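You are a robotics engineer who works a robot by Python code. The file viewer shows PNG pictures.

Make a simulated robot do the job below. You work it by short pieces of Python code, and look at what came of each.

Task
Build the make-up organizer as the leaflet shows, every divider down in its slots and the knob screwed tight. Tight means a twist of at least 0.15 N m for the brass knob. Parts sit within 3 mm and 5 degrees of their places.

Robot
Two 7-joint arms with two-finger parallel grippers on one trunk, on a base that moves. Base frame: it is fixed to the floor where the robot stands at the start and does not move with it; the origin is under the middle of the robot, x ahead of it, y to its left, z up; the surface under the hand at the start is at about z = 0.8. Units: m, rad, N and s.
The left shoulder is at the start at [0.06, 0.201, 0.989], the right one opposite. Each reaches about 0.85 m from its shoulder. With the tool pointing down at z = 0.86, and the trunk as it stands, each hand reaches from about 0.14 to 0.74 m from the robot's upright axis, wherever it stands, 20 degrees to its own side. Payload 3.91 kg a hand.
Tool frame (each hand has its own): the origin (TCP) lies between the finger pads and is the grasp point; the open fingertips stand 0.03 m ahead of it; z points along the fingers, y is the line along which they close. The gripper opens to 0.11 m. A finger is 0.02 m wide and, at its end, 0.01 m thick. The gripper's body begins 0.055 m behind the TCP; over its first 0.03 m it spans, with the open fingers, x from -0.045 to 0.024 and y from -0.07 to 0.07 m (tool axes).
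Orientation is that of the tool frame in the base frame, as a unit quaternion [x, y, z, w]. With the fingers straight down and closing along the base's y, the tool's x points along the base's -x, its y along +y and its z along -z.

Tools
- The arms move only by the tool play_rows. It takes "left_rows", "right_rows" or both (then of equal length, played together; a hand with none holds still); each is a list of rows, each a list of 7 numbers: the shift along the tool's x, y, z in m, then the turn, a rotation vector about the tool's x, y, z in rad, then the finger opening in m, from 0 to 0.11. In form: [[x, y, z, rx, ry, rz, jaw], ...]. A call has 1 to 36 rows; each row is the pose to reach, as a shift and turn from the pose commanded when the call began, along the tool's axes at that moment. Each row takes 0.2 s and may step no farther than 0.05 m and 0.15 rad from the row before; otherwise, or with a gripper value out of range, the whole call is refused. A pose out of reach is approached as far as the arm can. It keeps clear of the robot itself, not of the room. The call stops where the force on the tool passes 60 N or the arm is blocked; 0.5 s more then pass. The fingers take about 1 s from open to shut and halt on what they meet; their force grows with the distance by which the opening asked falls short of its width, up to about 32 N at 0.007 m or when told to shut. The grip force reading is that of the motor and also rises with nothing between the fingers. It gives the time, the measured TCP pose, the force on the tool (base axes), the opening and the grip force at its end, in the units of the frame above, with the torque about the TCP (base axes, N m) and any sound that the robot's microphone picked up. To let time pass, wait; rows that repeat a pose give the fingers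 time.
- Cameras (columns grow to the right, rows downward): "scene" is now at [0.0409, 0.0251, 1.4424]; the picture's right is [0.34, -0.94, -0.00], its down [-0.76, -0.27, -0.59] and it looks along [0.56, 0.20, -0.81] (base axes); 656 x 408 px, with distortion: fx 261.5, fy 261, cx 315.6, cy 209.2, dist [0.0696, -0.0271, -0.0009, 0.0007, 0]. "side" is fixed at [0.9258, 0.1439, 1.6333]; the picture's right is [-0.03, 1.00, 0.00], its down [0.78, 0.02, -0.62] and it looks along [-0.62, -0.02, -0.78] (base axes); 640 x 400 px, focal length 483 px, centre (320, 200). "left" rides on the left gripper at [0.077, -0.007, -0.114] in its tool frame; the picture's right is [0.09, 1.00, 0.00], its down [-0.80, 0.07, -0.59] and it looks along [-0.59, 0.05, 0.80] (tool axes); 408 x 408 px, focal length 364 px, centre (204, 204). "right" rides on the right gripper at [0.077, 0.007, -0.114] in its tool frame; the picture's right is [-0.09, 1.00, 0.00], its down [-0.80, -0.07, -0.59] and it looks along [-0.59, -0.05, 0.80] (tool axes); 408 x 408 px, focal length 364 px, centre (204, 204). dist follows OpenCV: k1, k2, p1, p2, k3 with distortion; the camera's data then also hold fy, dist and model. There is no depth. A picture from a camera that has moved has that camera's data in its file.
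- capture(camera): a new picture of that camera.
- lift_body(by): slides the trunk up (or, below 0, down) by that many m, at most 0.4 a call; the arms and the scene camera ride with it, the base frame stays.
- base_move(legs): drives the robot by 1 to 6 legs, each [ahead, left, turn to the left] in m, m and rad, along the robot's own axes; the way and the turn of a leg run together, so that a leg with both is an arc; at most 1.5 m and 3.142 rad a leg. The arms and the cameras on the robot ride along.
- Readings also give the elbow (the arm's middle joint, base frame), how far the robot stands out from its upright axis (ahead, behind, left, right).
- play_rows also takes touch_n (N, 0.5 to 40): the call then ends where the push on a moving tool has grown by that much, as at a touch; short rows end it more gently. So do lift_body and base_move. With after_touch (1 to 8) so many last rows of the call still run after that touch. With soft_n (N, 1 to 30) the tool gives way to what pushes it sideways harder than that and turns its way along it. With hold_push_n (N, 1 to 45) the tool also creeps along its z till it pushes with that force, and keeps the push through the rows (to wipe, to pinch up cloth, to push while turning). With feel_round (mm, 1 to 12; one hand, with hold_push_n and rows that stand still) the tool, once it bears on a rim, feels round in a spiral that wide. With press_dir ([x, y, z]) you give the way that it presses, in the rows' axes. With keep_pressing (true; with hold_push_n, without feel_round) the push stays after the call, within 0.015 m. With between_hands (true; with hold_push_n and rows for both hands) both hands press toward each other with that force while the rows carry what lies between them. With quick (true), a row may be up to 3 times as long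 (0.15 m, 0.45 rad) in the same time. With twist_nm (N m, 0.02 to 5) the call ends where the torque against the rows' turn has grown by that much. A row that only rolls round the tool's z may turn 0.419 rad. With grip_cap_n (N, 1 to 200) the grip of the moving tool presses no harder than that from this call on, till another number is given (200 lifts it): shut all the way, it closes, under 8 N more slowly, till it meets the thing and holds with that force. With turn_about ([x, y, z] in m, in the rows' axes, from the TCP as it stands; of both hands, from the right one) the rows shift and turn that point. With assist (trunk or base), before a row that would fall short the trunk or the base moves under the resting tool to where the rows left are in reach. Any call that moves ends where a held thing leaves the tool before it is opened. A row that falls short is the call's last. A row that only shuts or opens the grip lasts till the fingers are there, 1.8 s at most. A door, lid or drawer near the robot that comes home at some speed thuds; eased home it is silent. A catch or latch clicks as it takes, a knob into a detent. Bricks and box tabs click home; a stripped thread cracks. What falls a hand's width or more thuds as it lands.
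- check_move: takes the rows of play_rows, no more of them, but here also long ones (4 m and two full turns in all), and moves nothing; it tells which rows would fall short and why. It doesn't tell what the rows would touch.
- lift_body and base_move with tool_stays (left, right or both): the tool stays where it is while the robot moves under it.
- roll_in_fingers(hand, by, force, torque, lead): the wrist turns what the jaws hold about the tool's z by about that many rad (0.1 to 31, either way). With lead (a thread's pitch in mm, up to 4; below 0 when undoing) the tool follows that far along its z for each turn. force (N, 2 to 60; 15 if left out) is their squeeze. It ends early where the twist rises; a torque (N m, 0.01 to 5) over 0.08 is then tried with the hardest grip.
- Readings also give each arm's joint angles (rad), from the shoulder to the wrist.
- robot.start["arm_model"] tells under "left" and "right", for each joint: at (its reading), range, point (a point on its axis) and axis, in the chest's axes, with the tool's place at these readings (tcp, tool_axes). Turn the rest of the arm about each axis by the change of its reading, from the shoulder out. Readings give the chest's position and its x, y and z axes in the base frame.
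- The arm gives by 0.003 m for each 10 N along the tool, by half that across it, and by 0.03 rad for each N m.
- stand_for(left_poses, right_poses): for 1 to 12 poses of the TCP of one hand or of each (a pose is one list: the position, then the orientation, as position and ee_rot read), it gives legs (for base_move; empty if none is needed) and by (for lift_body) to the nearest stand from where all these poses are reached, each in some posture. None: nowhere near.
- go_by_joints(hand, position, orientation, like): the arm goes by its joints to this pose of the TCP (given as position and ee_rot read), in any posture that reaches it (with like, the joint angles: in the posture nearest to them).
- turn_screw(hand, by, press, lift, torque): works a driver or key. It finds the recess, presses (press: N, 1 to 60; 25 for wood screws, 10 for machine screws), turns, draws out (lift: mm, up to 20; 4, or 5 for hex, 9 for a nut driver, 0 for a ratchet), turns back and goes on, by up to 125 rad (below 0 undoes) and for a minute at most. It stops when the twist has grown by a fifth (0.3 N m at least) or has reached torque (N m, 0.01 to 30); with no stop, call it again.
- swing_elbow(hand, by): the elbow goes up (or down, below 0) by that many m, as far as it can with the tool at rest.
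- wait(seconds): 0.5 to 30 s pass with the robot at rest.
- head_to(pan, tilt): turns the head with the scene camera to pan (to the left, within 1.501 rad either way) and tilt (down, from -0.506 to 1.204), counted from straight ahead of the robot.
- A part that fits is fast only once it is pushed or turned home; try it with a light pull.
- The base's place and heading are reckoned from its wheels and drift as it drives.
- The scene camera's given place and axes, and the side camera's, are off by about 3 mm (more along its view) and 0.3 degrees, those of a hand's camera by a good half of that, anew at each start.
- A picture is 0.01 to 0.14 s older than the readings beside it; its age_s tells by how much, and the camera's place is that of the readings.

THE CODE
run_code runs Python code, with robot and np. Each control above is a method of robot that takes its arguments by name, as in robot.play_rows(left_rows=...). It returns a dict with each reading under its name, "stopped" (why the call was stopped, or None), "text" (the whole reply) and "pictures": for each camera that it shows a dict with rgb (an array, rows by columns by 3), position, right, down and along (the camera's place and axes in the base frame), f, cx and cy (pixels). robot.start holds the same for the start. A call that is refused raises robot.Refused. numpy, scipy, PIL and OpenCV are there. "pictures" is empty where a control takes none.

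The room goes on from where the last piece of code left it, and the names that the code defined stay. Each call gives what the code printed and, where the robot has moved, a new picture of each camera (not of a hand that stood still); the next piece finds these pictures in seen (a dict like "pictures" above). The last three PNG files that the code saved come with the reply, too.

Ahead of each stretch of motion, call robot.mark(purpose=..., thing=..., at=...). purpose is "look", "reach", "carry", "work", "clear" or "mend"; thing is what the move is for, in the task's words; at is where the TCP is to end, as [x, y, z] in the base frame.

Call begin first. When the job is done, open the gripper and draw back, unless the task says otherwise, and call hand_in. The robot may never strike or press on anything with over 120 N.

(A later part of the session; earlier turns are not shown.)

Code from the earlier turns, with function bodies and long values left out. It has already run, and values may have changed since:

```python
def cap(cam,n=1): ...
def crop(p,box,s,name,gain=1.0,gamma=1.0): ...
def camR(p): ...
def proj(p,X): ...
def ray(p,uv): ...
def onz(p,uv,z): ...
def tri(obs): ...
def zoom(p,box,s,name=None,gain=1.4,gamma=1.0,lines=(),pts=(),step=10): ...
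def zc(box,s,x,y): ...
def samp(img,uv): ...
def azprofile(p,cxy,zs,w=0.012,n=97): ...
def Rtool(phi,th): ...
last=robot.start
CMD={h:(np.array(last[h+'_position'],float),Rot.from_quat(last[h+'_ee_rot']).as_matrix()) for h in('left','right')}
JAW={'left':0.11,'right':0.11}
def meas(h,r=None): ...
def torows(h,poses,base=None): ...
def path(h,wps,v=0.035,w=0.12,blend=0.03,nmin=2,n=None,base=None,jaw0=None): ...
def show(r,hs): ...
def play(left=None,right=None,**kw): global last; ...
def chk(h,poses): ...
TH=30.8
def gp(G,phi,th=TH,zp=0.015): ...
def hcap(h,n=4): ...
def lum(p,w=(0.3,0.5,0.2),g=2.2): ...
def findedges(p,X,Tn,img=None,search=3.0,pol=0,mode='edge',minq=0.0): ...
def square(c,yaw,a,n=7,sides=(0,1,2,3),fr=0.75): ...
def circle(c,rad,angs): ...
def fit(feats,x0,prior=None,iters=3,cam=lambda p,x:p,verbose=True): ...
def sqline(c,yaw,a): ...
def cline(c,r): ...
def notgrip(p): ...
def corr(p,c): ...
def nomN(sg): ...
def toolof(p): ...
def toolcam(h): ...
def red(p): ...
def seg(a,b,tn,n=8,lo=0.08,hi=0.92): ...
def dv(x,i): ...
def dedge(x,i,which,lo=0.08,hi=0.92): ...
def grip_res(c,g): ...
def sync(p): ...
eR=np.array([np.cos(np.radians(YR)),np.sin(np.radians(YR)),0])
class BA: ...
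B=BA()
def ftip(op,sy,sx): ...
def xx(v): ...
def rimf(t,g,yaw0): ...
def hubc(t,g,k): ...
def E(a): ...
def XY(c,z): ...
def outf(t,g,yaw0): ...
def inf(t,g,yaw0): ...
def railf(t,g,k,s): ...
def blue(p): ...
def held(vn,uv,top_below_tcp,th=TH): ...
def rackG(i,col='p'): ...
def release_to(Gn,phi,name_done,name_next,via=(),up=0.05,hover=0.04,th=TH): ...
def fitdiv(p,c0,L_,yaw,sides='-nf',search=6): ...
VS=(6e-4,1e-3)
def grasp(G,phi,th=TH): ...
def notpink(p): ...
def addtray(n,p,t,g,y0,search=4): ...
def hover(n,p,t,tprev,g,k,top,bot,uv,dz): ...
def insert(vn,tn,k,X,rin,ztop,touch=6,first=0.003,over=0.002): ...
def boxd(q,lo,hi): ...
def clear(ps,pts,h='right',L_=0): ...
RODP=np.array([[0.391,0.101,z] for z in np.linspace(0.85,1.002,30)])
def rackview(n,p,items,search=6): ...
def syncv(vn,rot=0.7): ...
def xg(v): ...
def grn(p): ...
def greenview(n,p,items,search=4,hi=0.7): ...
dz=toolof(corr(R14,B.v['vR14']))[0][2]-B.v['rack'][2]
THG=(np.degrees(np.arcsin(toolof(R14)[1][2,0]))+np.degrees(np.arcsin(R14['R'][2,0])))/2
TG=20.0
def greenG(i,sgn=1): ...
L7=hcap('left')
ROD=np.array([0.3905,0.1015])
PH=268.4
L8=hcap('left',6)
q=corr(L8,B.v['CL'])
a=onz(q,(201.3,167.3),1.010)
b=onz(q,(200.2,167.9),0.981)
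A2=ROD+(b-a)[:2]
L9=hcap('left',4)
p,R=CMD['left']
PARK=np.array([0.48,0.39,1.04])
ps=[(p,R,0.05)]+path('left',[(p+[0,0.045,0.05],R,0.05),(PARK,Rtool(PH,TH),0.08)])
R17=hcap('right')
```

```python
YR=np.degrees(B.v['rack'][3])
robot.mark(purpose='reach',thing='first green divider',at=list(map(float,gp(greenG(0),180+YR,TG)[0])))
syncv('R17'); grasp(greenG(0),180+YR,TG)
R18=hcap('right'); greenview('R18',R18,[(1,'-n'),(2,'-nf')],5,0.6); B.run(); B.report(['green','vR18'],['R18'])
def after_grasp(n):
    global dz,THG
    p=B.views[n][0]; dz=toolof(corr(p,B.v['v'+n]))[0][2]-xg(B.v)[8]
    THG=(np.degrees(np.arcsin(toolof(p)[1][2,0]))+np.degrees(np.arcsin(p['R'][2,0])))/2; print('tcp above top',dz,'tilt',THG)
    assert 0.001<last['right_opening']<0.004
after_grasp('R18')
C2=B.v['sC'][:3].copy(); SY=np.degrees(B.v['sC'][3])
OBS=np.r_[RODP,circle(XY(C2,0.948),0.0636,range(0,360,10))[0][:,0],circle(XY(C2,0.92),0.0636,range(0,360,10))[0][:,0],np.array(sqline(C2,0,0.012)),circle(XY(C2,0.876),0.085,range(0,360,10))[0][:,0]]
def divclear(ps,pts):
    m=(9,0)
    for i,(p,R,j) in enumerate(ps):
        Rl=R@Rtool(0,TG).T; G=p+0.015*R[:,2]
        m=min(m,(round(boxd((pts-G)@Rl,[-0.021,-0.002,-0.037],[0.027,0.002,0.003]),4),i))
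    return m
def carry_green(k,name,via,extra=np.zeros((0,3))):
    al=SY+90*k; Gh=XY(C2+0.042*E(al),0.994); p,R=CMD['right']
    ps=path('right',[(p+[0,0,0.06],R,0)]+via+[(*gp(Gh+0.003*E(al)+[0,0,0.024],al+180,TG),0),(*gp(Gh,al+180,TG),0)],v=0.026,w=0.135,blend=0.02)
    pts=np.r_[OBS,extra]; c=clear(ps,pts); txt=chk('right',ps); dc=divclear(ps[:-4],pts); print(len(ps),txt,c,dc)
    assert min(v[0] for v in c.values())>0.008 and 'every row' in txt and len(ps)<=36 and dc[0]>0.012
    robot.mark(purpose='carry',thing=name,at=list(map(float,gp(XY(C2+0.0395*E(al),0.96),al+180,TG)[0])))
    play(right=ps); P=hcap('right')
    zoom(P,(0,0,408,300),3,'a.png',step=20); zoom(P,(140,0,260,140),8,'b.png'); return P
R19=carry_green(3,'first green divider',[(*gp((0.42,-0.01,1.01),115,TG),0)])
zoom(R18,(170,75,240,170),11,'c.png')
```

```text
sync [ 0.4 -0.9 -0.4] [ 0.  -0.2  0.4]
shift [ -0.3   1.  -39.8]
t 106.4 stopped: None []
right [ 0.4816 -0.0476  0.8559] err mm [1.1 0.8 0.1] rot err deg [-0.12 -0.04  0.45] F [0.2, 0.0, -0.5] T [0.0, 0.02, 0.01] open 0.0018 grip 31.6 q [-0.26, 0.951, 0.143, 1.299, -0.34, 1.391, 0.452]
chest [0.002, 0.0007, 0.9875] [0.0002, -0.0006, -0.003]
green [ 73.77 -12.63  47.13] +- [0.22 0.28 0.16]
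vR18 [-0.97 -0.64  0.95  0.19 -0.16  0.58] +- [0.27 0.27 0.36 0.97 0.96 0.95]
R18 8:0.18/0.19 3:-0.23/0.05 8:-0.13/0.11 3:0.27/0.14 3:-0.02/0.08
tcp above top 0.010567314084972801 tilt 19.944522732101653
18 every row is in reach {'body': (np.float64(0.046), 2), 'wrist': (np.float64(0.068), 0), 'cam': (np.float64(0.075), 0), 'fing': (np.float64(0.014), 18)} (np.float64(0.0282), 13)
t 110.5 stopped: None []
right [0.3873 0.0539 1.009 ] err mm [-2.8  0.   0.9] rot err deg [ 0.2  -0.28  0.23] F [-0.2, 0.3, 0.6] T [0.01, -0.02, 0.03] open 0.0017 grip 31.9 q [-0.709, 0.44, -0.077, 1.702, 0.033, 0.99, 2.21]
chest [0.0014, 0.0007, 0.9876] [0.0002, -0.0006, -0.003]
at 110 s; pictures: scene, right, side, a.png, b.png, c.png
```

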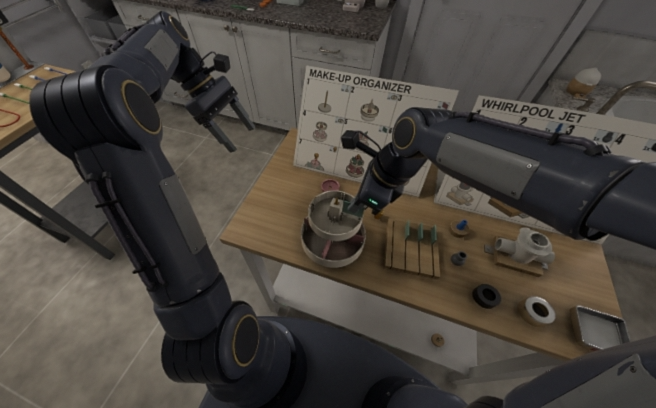

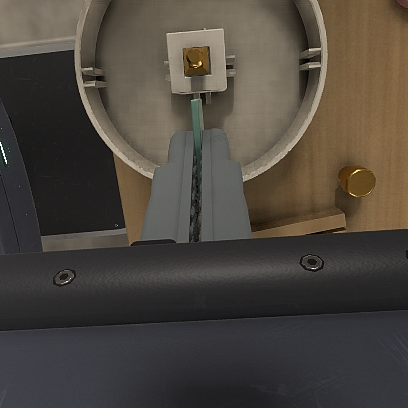

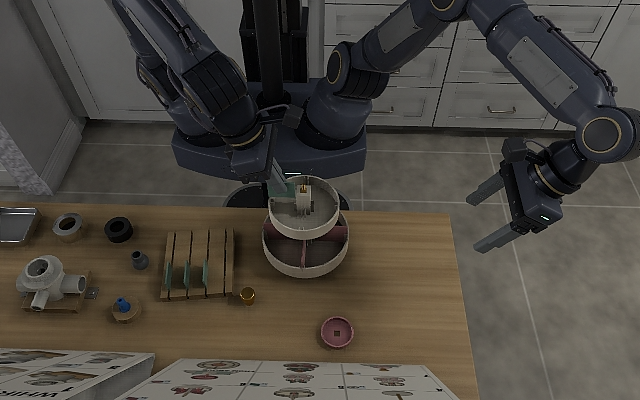

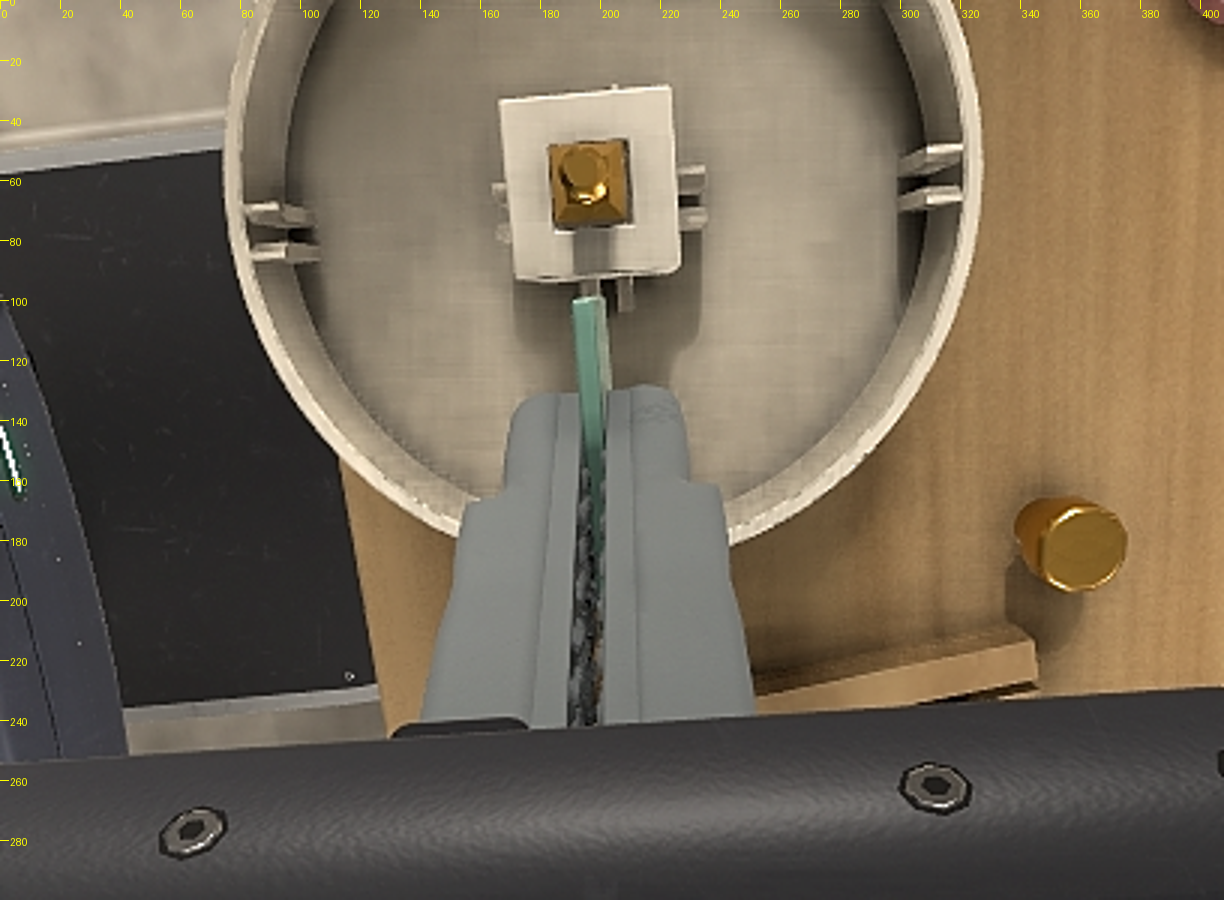

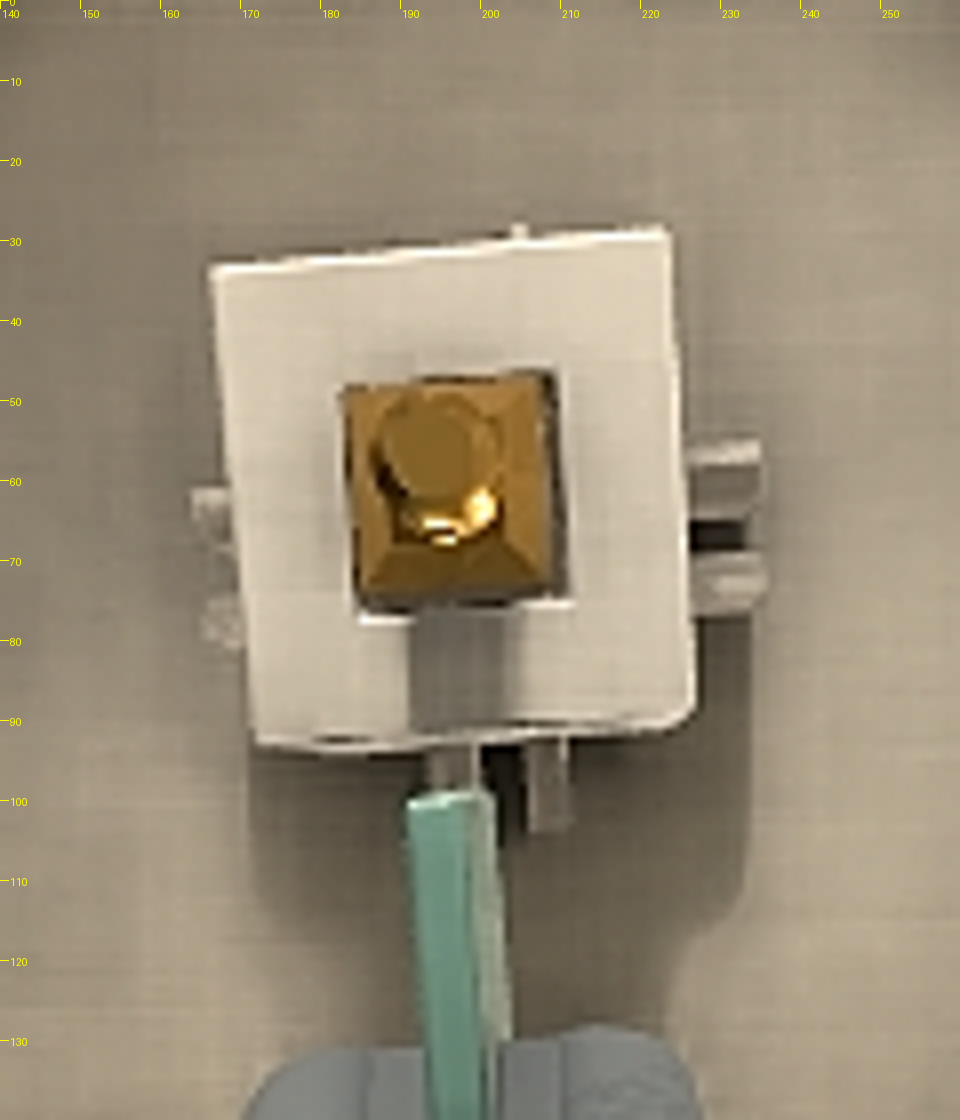

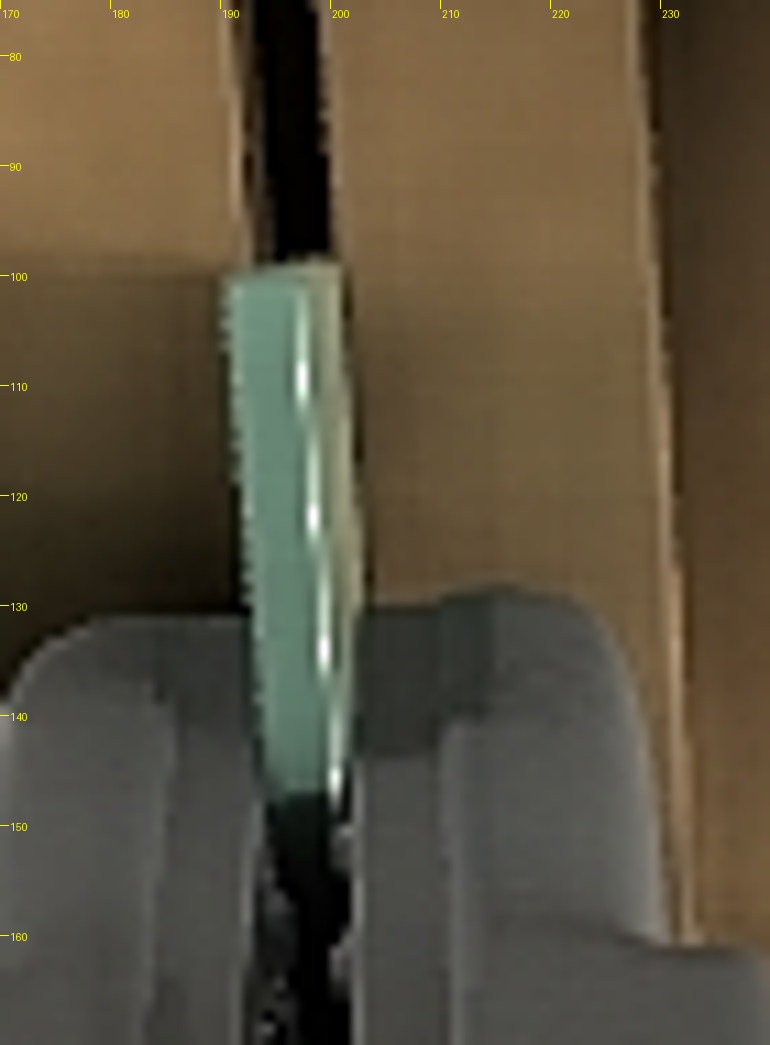

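```python
X=hover('R19',R19,'sD','sC','small',3,[(-1,(171.6,92.8)),(0,(227.0,88.9)),(1,(223.7,28.4)),(2,(166.2,33.3))],[],(194.4,99.4),dz)
d=(X-B.v['sD'][:3]); assert abs(np.hypot(*d[:2])-0.0155)<0.003
r=insert('R19','sD',3,X,0.0129,0.9627,touch=7)
R20=hcap('right'); print(X[2]-(toolof(R19)[0][2]-toolof(R20)[0][2]))
zoom(R20,(0,0,408,300),3,'a.png',step=20)
```

```text
CR [ 1.56  0.36 -0.54  0.71  0.74  0.19] +- [0.17 0.25 0.55 0.94 0.6  1.02]
small [ 62.31 -32.14  11.84] +- [0.17 0.37 0.05]
small2 [ 60.74  63.5  -56.     3.9 ] +- [0.18 0.19 4.98 0.04]
sD [390.79 101.44 979.83 -25.4 ] +- [0.48 0.49 0.86 1.96]
vR19 [ 0.35  0.32 -0.21  0.01 -0.03 -0.  ] +- [0.47 0.48 0.46 0.93 0.91 0.99]
R19 30:0.12/0.27 34:-0.09/0.21 31:0.03/0.52 3:0.03/0.12 3:-0.13/0.17 3:0.04/0.12 3:-0.08/0.09 [0.5 0.5] [ 0.1 -0.1] [-0.  -0.1] [0.1 0.1]
in tool [27.2   0.39 21.25] z 0.9979283630078511 radial 0.015106925609274305 lateral -0.0015470036055090976 yaw err -0.26255703562306537 lean 0.17716199851714673 tilt 20.164936190655215
shift mm [1.49 2.21 0.13] turn [-0.22  0.18 -0.26]
t 113.4 stopped: stopped in row 11 (right hand): the force on the tool changed by as much as was asked; the commanded pose now lies on the row's line, as far along as the tool got []
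right [0.3895 0.0564 0.9751] err mm [0.3 0.7 3.7] rot err deg [ 0.11  0.44 -0.11] F [-1.5, 1.4, 0.3] T [0.05, 0.03, 0.06] open 0.0017 grip 32.2 q [-0.686, 0.49, -0.08, 1.747, 0.045, 0.902, 2.187]
chest [0.002, 0.0006, 0.9881] [0.0002, -0.0006, -0.003]
CMD resynced
top now about 0.9640283630078512
0.9645178332344251
at 113 s; pictures: scene, right, side, a.png
```

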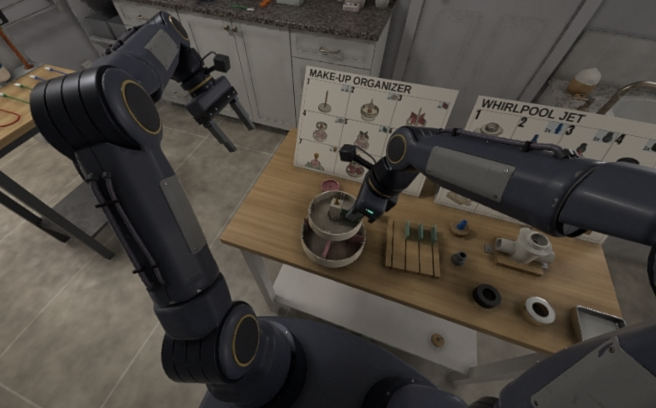

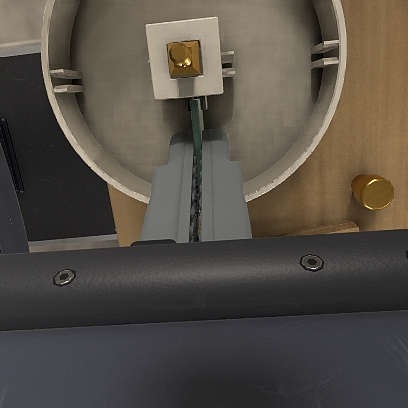

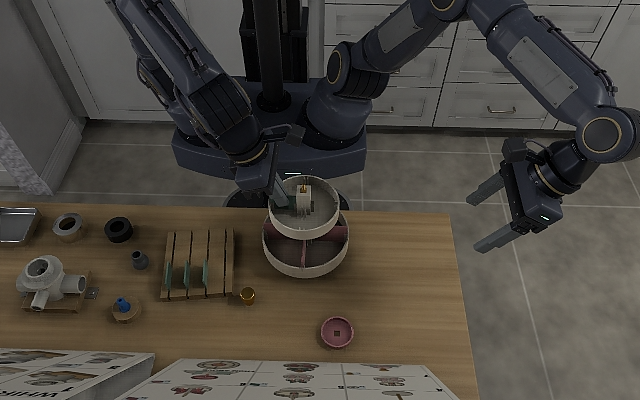

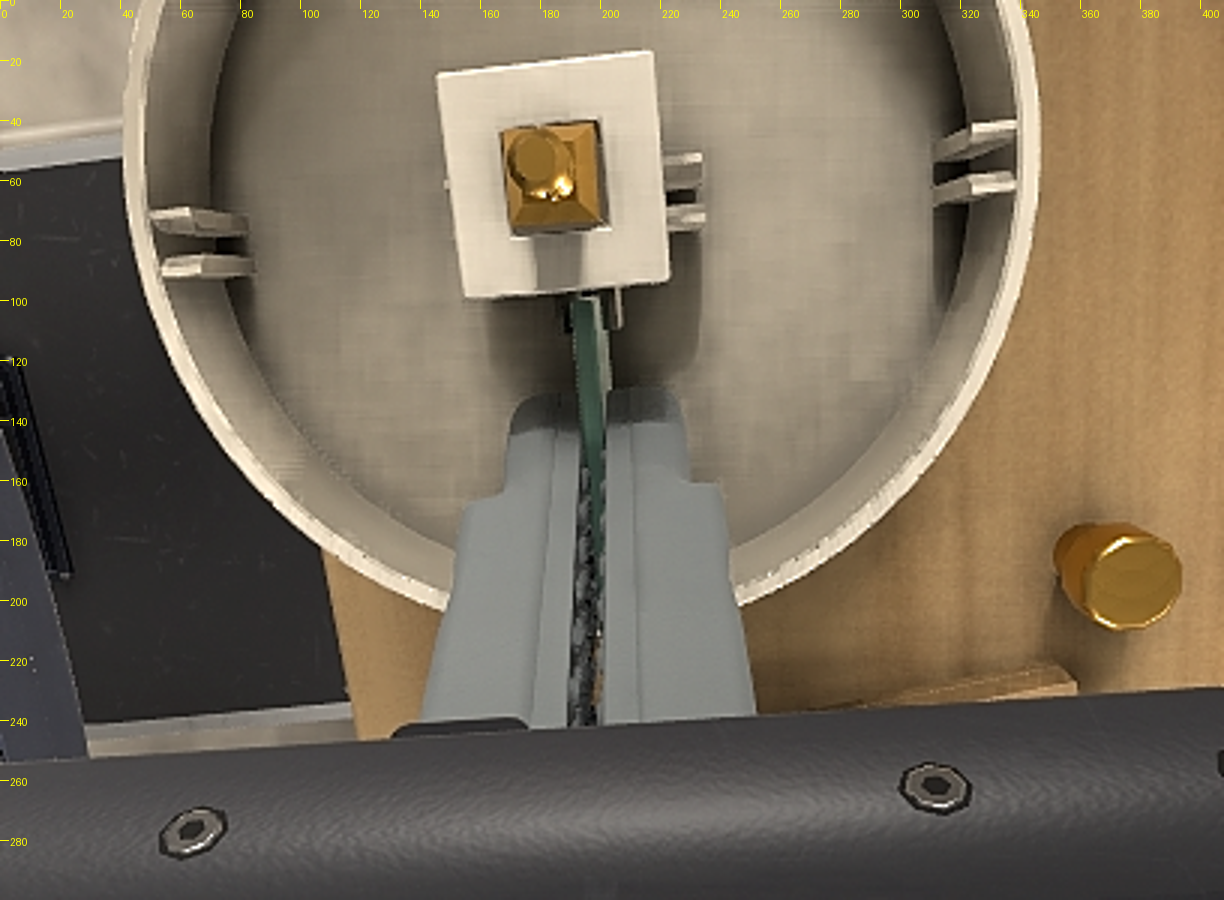

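```python
via=[(*gp((0.425,-0.03,0.985),120,TG),0.018),(*gp(greenG(1)+[0,0.003,0.07],175+YR,TG),0.018)]
p,R=CMD['right']; ps=path('right',[(p+[0,-0.012,0.035],R,0.018)]+via+[(*gp(greenG(1)+[0,0,0.04],180+YR,TG),0.018)],v=0.025,blend=0.025)
txt=chk('right',ps); print(txt,clear(ps[3:],OBS)); assert 'every row' in txt
r=release_to(greenG(1),180+YR,'first green divider','second green divider',via=via,th=TG,up=0.035)
R21=hcap('right'); Sd10=cap('side',3)
greenview('R21',R21,[(1,'-f'),(2,'n'),(3,'-nf')],5); B.run(); B.report(['rack','green','vR21'],['R21'])
zoom(B.cam('R21'),(0,80,330,250),4,'a.png',pts=[dv(xg(B.v),i)[0]+s*0.0236*eR for i in range(1,4) for s in(-1,1)])
zoom(Sd10,(255,165,355,285),9,'c.png')
```

```text
every row is in reach {'body': (np.float64(0.052), 0), 'wrist': (np.float64(0.1), 0), 'cam': (np.float64(0.09), 0), 'fing': (np.float64(0.011), 0)}
t 114.2 stopped: None []
right [0.3902 0.0554 0.9768] err mm [ 1.  -0.3 -0.3] rot err deg [-0.07  0.46 -0.19] F [-0.2, 0.2, -0.1] T [0.03, 0.01, 0.01] open 0.0177 grip 0.1 q [-0.688, 0.489, -0.08, 1.745, 0.044, 0.908, 2.189]
chest [0.0022, 0.0005, 0.9882] [0.0002, -0.0006, -0.003]
19
t 118.3 stopped: None []
right [ 0.4858 -0.0821  0.8955] err mm [ 1.2 -0.2 -0.6] rot err deg [0.02 0.44 0.07] F [-0.3, -0.2, 0.2] T [0.02, 0.02, -0.02] open 0.0177 grip 0.1 q [-0.237, 0.862, 0.112, 1.285, -0.318, 1.482, 0.38]
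chest [0.0022, 0.0004, 0.9886] [0.0002, -0.0006, -0.003]
rack [399.2  -58.   857.64 118.87  33.81] +- [0.21 0.22 0.73 1.12 0.09]
green [ 73.71 -12.56  47.09] +- [0.21 0.27 0.15]
vR21 [-0.23  0.31  0.32 -0.22 -0.07 -0.08] +- [0.26 0.28 0.32 0.96 0.95 0.92]
R21 8:0.05/0.15 3:-0.06/0.12 3:-0.02/0.09 8:-0.04/0.17 3:0.06/0.05 3:0.24/1.20
at 118 s; pictures: scene, right, side, a.png, c.png
```

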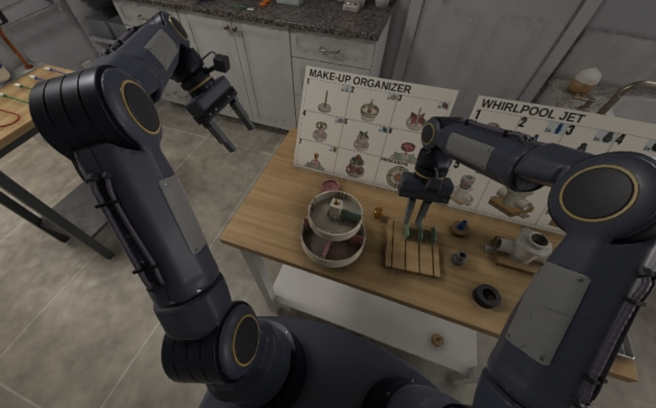

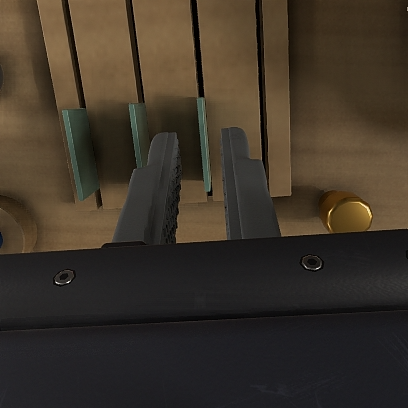

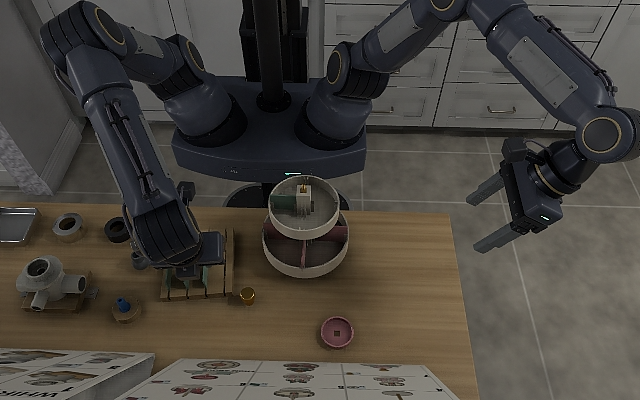

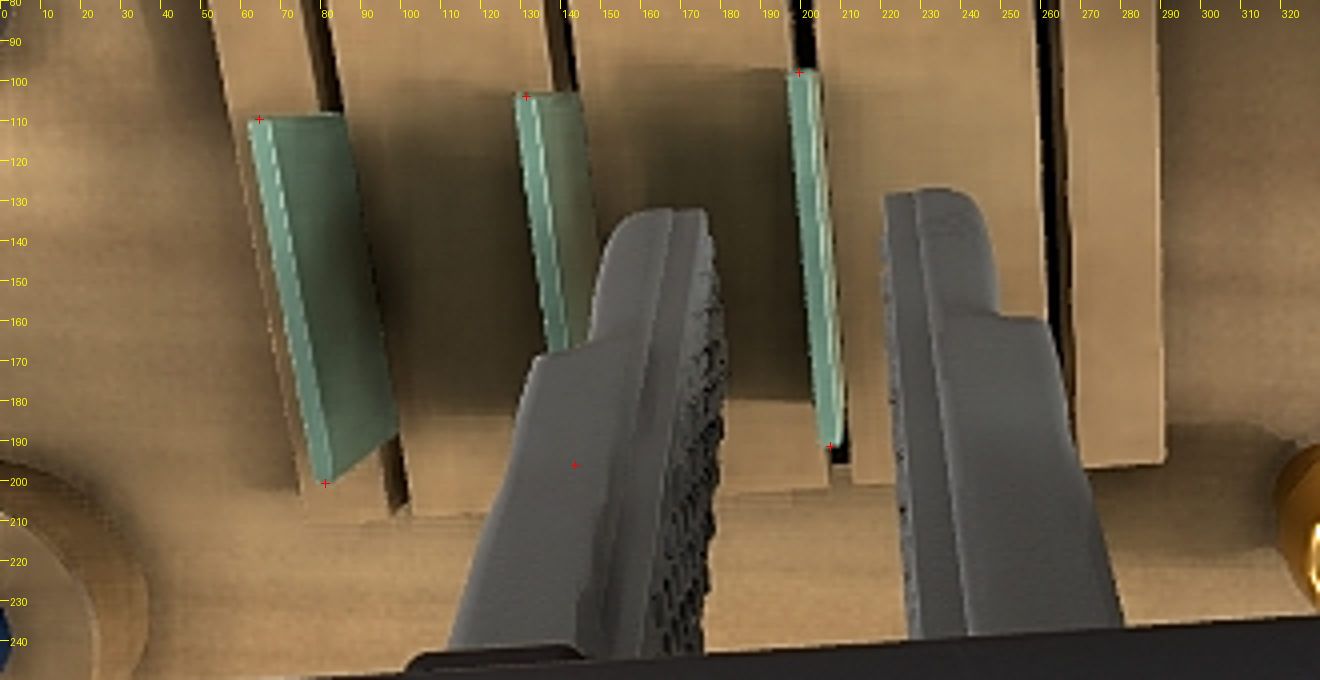

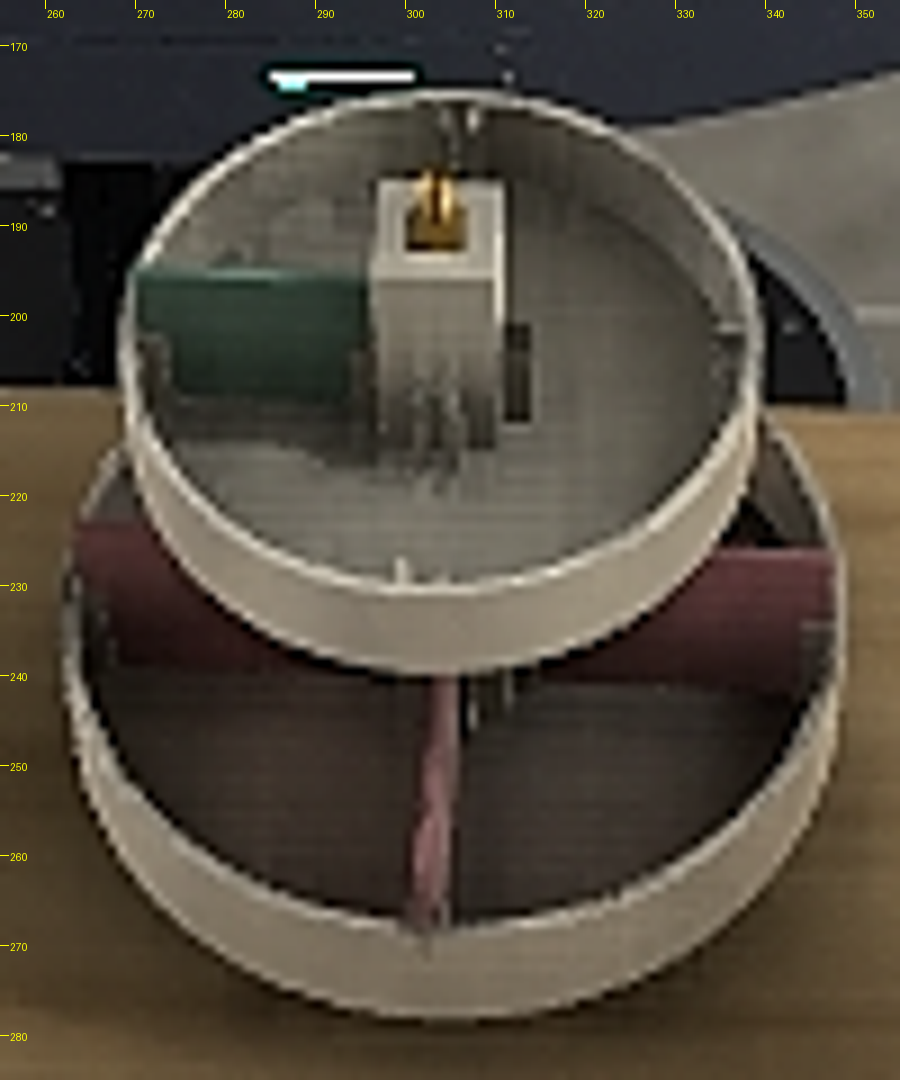

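```python
syncv('R21'); grasp(greenG(1),180+YR,TG)
R22=hcap('right'); greenview('R22',R22,[(2,'-n'),(3,'-n')],5,0.6); B.run(); B.report(['green','vR22'],['R22'])
after_grasp('R22')
C2=B.v['sD'][:3].copy(); SY=-1.0
def gtop(k): return np.array([XY(C2+r_*E(SY+90*k),0.963) for r_ in np.linspace(0.013,0.06,8)])
R23=carry_green(0,'second green divider',[(*gp((0.465,0.01,1.01),182,TG),0)],gtop(3))
```

```text
sync [ 1.7 -0.7 -0.7] [-0.07  0.41 -0.03]
shift [ -1.7   0.7 -39.2]
t 120.3 stopped: None []
right [ 0.4838 -0.0815  0.8562] err mm [-0.7  0.4  0. ] rot err deg [ 0.03 -0.04 -0.04] F [0.5, -1.5, 0.6] T [0.05, 0.0, -0.03] open 0.0019 grip 32.4 q [-0.22, 0.909, 0.098, 1.33, -0.33, 1.379, 0.384]
chest [0.0022, 0.0005, 0.9886] [0.0002, -0.0006, -0.003]
green [ 73.8  -12.66  47.14] +- [0.2  0.27 0.14]
vR22 [ 0.58 -0.04 -0.85  0.06 -0.03 -0.08] +- [0.25 0.26 0.37 0.97 0.96 0.95]
R22 8:-0.13/0.18 3:0.04/0.16 8:0.11/0.11 3:-0.08/0.33
tcp above top 0.011206438342573066 tilt 20.056258053469612
15 every row is in reach {'body': (np.float64(0.067), 0), 'wrist': (np.float64(0.096), 0), 'cam': (np.float64(0.106), 0), 'fing': (np.float64(0.013), 15)} (np.float64(0.0288), 10)
t 123.7 stopped: None []
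right [0.4373 0.1015 1.0083] err mm [-0.6  0.9  0.2] rot err deg [-0.16 -0.19  0.1 ] F [0.1, -0.2, -0.3] T [-0.02, 0.03, 0.0] open 0.0018 grip 32.5 q [-0.592, 0.951, 0.187, 0.953, -0.162, 1.733, 0.831]
chest [0.0021, 0.0009, 0.9891] [0.0002, -0.0006, -0.003]
at 124 s; pictures: scene, right, side, a.png, b.png
```

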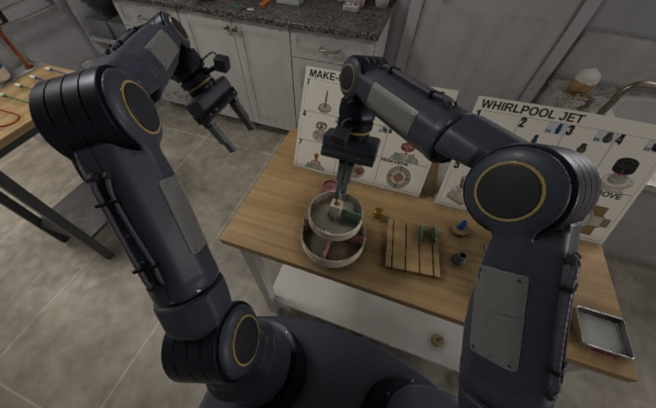

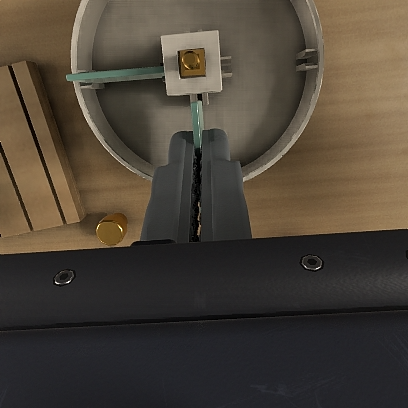

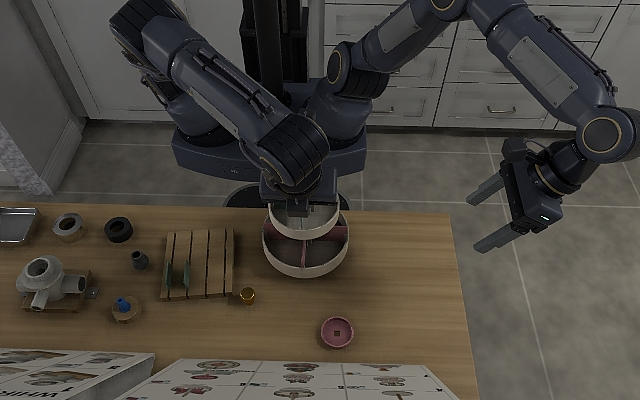

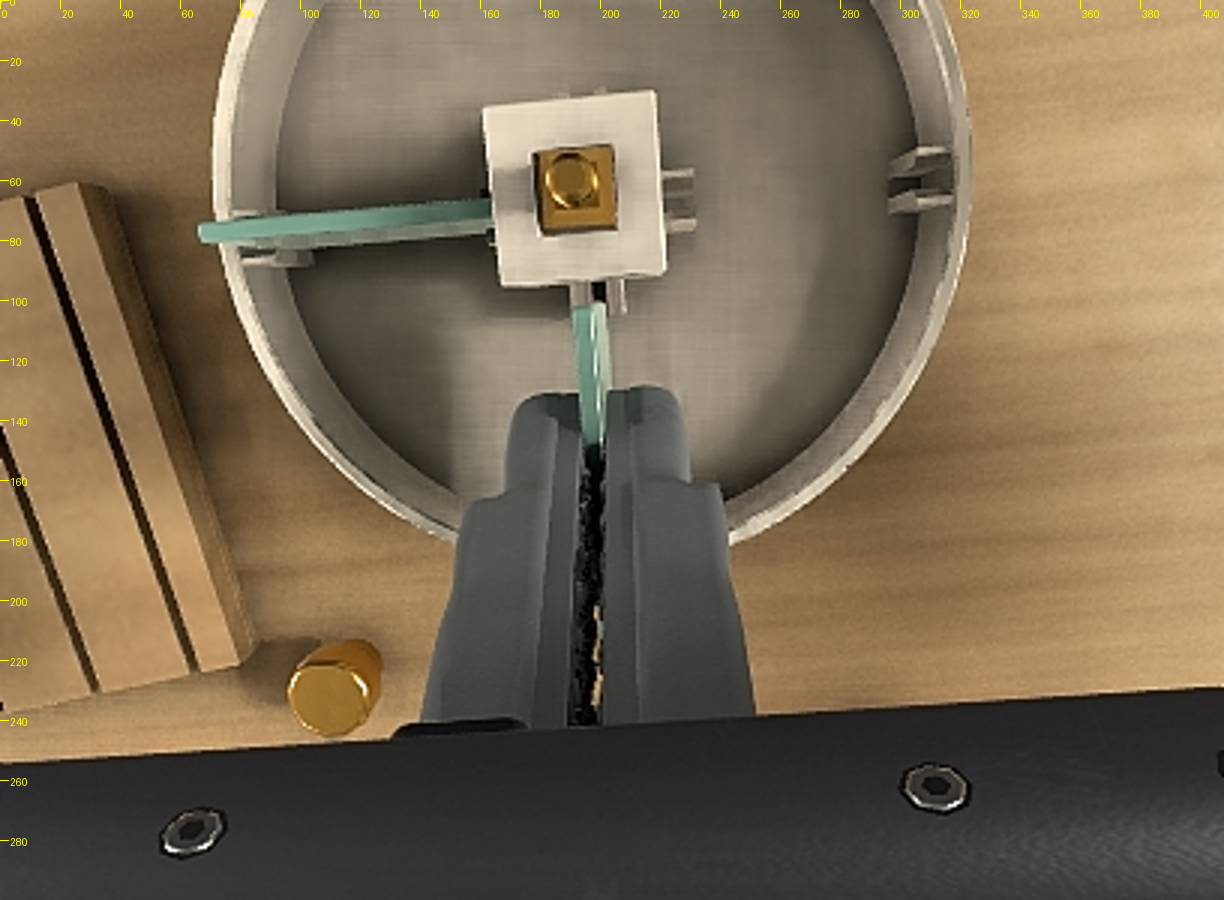

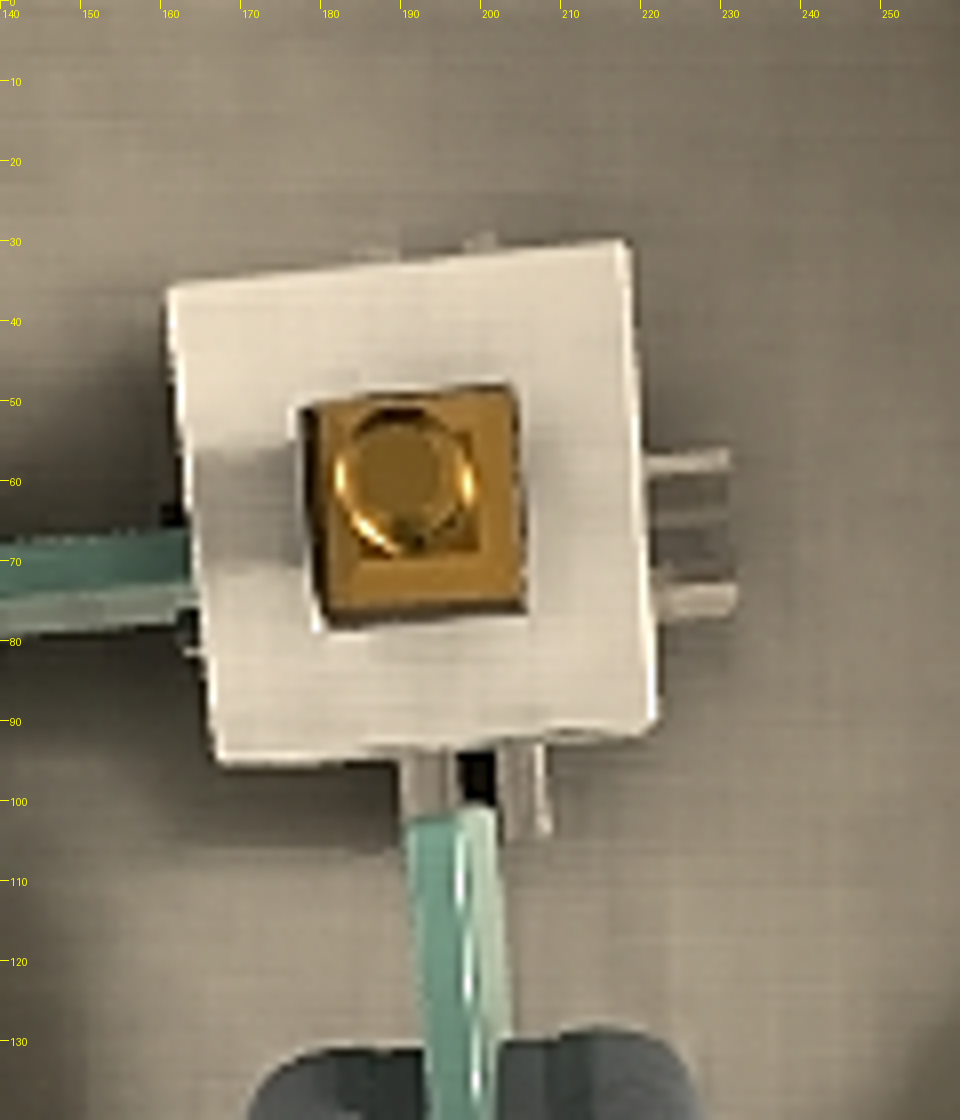

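```python
X=hover('R23',R23,'sE','sD','small',0,[(-1,(166.8,95.5)),(0,(222.1,90.4)),(1,(218.5,29.8)),(2,(160.9,35.8))],[],(194.4,101.8),dz)
d=(X-B.v['sE'][:3]); assert abs(np.hypot(*d[:2])-0.0155)<0.003
print('first green outer corner radius',[np.round(np.linalg.norm((onz(B.cam('R23'),(66.3,77.5),z)-B.v['sE'][:3])[:2]),4) for z in(0.960,0.963,0.966)])
r=insert('R23','sE',0,X,0.0129,0.9630,touch=7)
R24=hcap('right'); print(X[2]-(toolof(R23)[0][2]-toolof(R24)[0][2]))
zoom(R24,(0,0,408,300),3,'a.png',step=20)
```

```text
CR [ 1.62  0.46 -0.49  1.3   0.57  0.17] +- [0.17 0.24 0.54 0.9  0.58 1.01]
small [ 62.3  -32.2   11.83] +- [0.17 0.36 0.05]
small2 [ 60.75  63.49 -56.     3.89] +- [0.18 0.18 4.98 0.04]
sE [390.81 101.23 980.   -16.77] +- [0.43 0.43 0.82 2.17]
vR23 [ 0.24 -0.07  0.14  0.57 -0.05  0.05] +- [0.43 0.43 0.38 0.93 0.91 0.99]
R23 29:-0.10/0.45 32:0.08/0.28 30:-0.08/0.60 3:-0.19/0.21 3:-0.22/0.21 3:0.34/0.09 [0.3 0.1] [0.2 0.5] [-0.2  0.4] [-0.1 -0.1]
in tool [26.17  0.31 21.38] z 0.9965506052482468 radial 0.015151902796964305 lateral 0.0005854917404469616 yaw err -0.00449212715963001 lean -0.21681688240319086 tilt 19.882481842234505
first green outer corner radius [np.float64(0.0619), np.float64(0.0607), np.float64(0.0595)]
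shift mm [-2.23 -0.59 -0.1 ] turn [ 0.22  0.17 -0.  ]
t 126.2 stopped: None []
right [0.4362 0.1003 0.9745] err mm [0.6 0.1 2.4] rot err deg [ 0.29  0.09 -0.02] F [-1.6, -0.8, 5.8] T [0.01, 0.04, -0.01] open 0.0018 grip 32.0 q [-0.569, 0.963, 0.182, 1.04, -0.162, 1.634, 0.819]
chest [0.0027, 0.0012, 0.9887] [0.0002, -0.0006, -0.003]
top now about 0.9627506052482468
0.9618377864467427
at 126 s; pictures: scene, right, side, a.png
```

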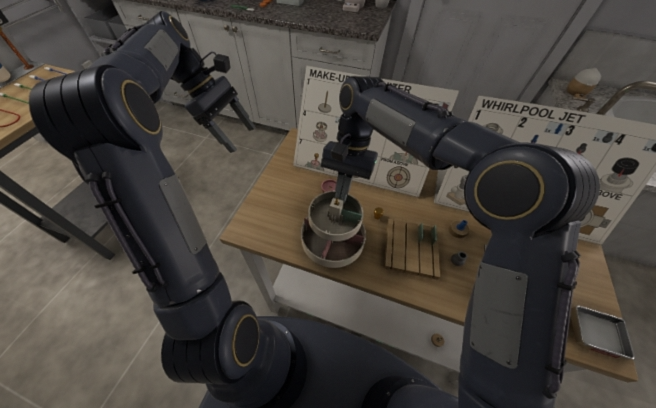

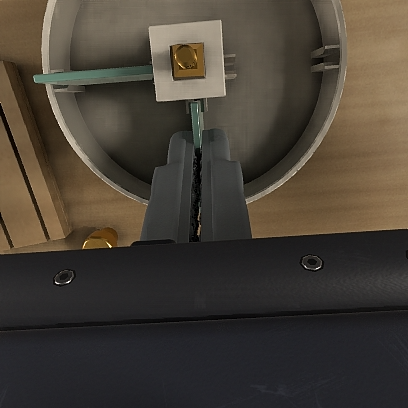

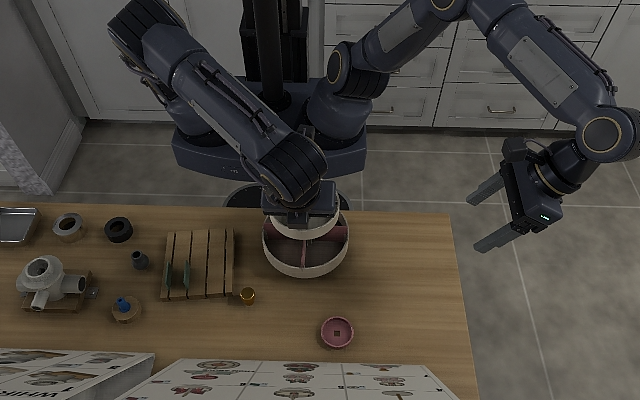

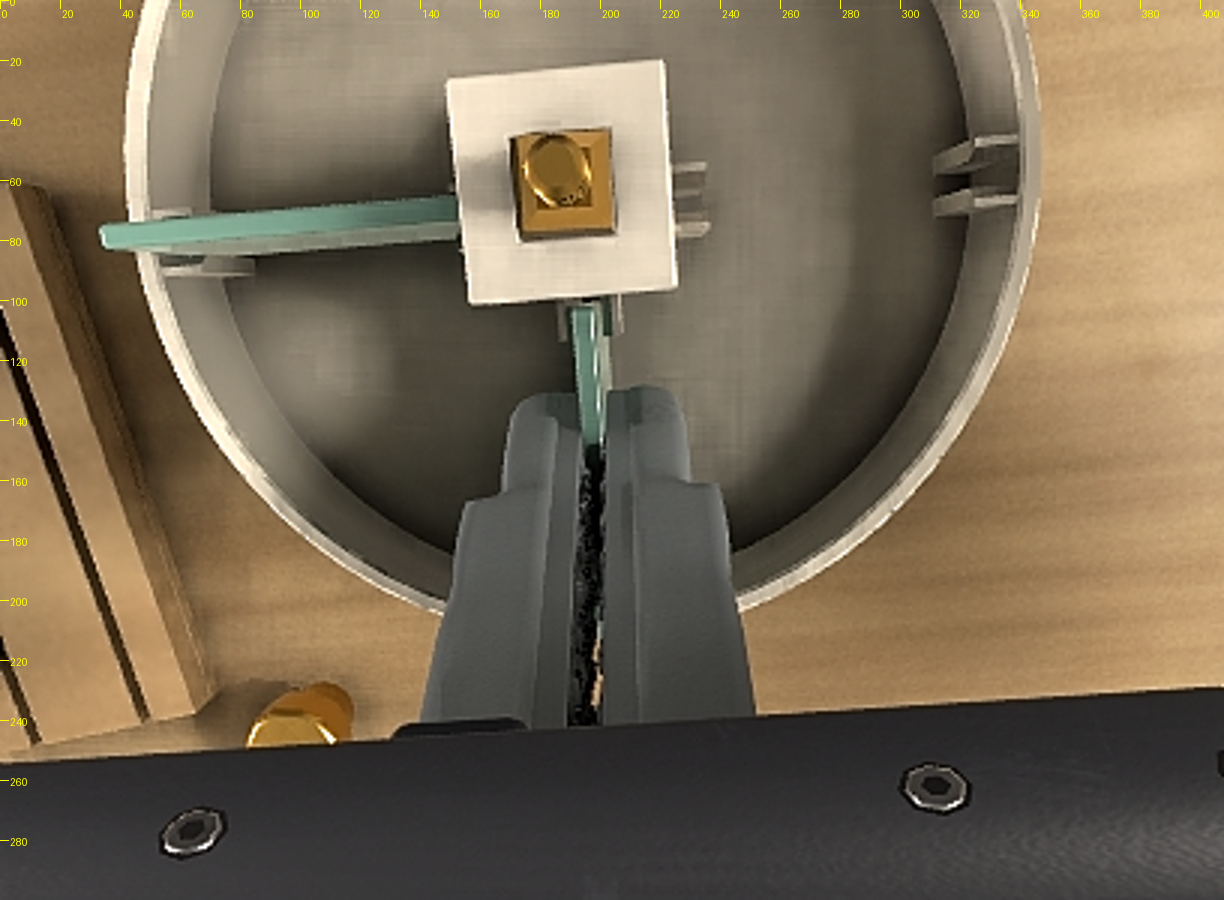

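```python
via=[(*gp((0.47,0.0,0.99),183,TG),0.018),(*gp(greenG(2)+[0,0.005,0.07],180+YR,TG),0.018)]
p,R=CMD['right']; ps=path('right',[(p+[0.012,0,0.035],R,0.018)]+via+[(*gp(greenG(2)+[0,0,0.04],180+YR,TG),0.018)],v=0.025,blend=0.025)
txt=chk('right',ps); print(txt,clear(ps[3:],np.r_[OBS,gtop(0),gtop(3)]),[np.round(q[0]-p,3) for q in ps[:5]]); assert 'every row' in txt
r=release_to(greenG(2),180+YR,'second green divider','third green divider',via=via,th=TG,up=0.045)
R25=hcap('right')
greenview('R25',R25,[(2,'-f'),(3,'n')],5); B.run(); B.report(['rack','green','vR25'],['R25'])
assert np.abs(B.v['vR25'][:3]).max()<0.002
syncv('R25'); grasp(greenG(2),180+YR,TG)
R26=hcap('right'); greenview('R26',R26,[(3,'-n')],5,0.6); B.run(); B.report(['green','vR26'],['R26'])
after_grasp('R26')
C2=B.v['sE'][:3].copy(); SY=np.degrees(B.v['sE'][3])
al=SY+90; Gh=XY(C2+0.042*E(al),0.994); p,R=CMD['right']
for via in ([(*gp((0.46,0.02,1.016),200,TG),0),(*gp((0.44,0.14,1.016),240,TG),0)],[(*gp((0.46,0.02,1.016),200,14),0),(*gp((0.44,0.14,1.016),240,14),0)]):
    ps=path('right',[(p+[0,0,0.06],R,0)]+via+[(*gp(Gh+0.003*E(al)+[0,0,0.024],al+180,TG),0),(*gp(Gh,al+180,TG),0)],v=0.026,w=0.135,blend=0.02)
    pts=np.r_[OBS,gtop(0),gtop(3)]; print(len(ps),chk('right',ps),clear(ps,pts),divclear(ps[:-4],pts))
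```

```text
every row is in reach {'body': (np.float64(0.05), 0), 'wrist': (np.float64(0.097), 0), 'cam': (np.float64(0.087), 0), 'fing': (np.float64(0.0), 0)} [array([ 0.003, -0.   ,  0.007]), array([ 0.008, -0.001,  0.021]), array([ 0.015, -0.012,  0.033]), array([ 0.021, -0.033,  0.034]), array([ 0.027, -0.055,  0.033])]
t 127.1 stopped: None []
right [0.4361 0.1002 0.9748] err mm [0.5 0.  0.7] rot err deg [ 0.29  0.22 -0.02] F [0.1, -0.4, 0.4] T [0.0, 0.03, 0.01] open 0.0178 grip 0.1 q [-0.571, 0.962, 0.182, 1.04, -0.162, 1.635, 0.819]
chest [0.0031, 0.0012, 0.9885] [0.0002, -0.0006, -0.003]
15
t 130.6 stopped: None []
right [ 0.4872 -0.1144  0.8952] err mm [-1.4  1.1 -0.7] rot err deg [ 0.25  0.09 -0.08] F [-0.4, -0.4, -1.1] T [0.01, 0.03, 0.03] open 0.0178 grip 0.1 q [-0.187, 0.822, 0.093, 1.318, -0.325, 1.464, 0.321]
chest [0.0032, 0.0007, 0.9885] [0.0002, -0.0006, -0.003]
rack [399.17 -58.   857.47 118.8   33.82] +- [0.2  0.21 0.71 1.1  0.09]
green [ 73.76 -12.66  47.09] +- [0.2  0.27 0.14]
vR25 [-0.3   0.57 -0.15 -0.3  -0.19  0.11] +- [0.26 0.28 0.47 0.96 0.96 0.98]
R25 8:0.01/0.15 3:0.09/0.00 3:0.05/0.08
sync [-0.7  1.2 -0.4] [ 0.21  0.14 -0.13]
shift [  0.6  -1.1 -39.6]
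t 132.6 stopped: None []
right [ 0.4878 -0.1163  0.8555] err mm [-0.7 -0.8 -0.4] rot err deg [-0.34  0.06 -0.09] F [0.0, -0.6, -0.8] T [-0.02, 0.0, 0.02] open 0.0017 grip 32.1 q [-0.155, 0.881, 0.103, 1.349, -0.363, 1.379, 0.339]
chest [0.0032, 0.0007, 0.9884] [0.0002, -0.0006, -0.003]
green [ 73.77 -12.65  47.11] +- [0.2  0.27 0.14]
vR26 [ 0.47 -0.48  0.01  0.24  0.24 -0.09] +- [0.27 0.28 0.57 0.97 0.97 0.99]
R26 8:-0.03/0.23 3:0.02/0.05
tcp above top 0.010050519033363625 tilt 20.087211646239254
22 every row is in reach {'body': (np.float64(0.079), 22), 'wrist': (np.float64(0.127), 0), 'cam': (np.float64(0.123), 22), 'fing': (np.float64(0.014), 22)} (np.float64(0.0059), 17)
22 every row is in reach {'body': (np.float64(0.079), 22), 'wrist': (np.float64(0.127), 0), 'cam': (np.float64(0.123), 22), 'fing': (np.float64(0.014), 22)} (np.float64(0.0076), 17)
at 133 s; pictures: scene, right, side
```

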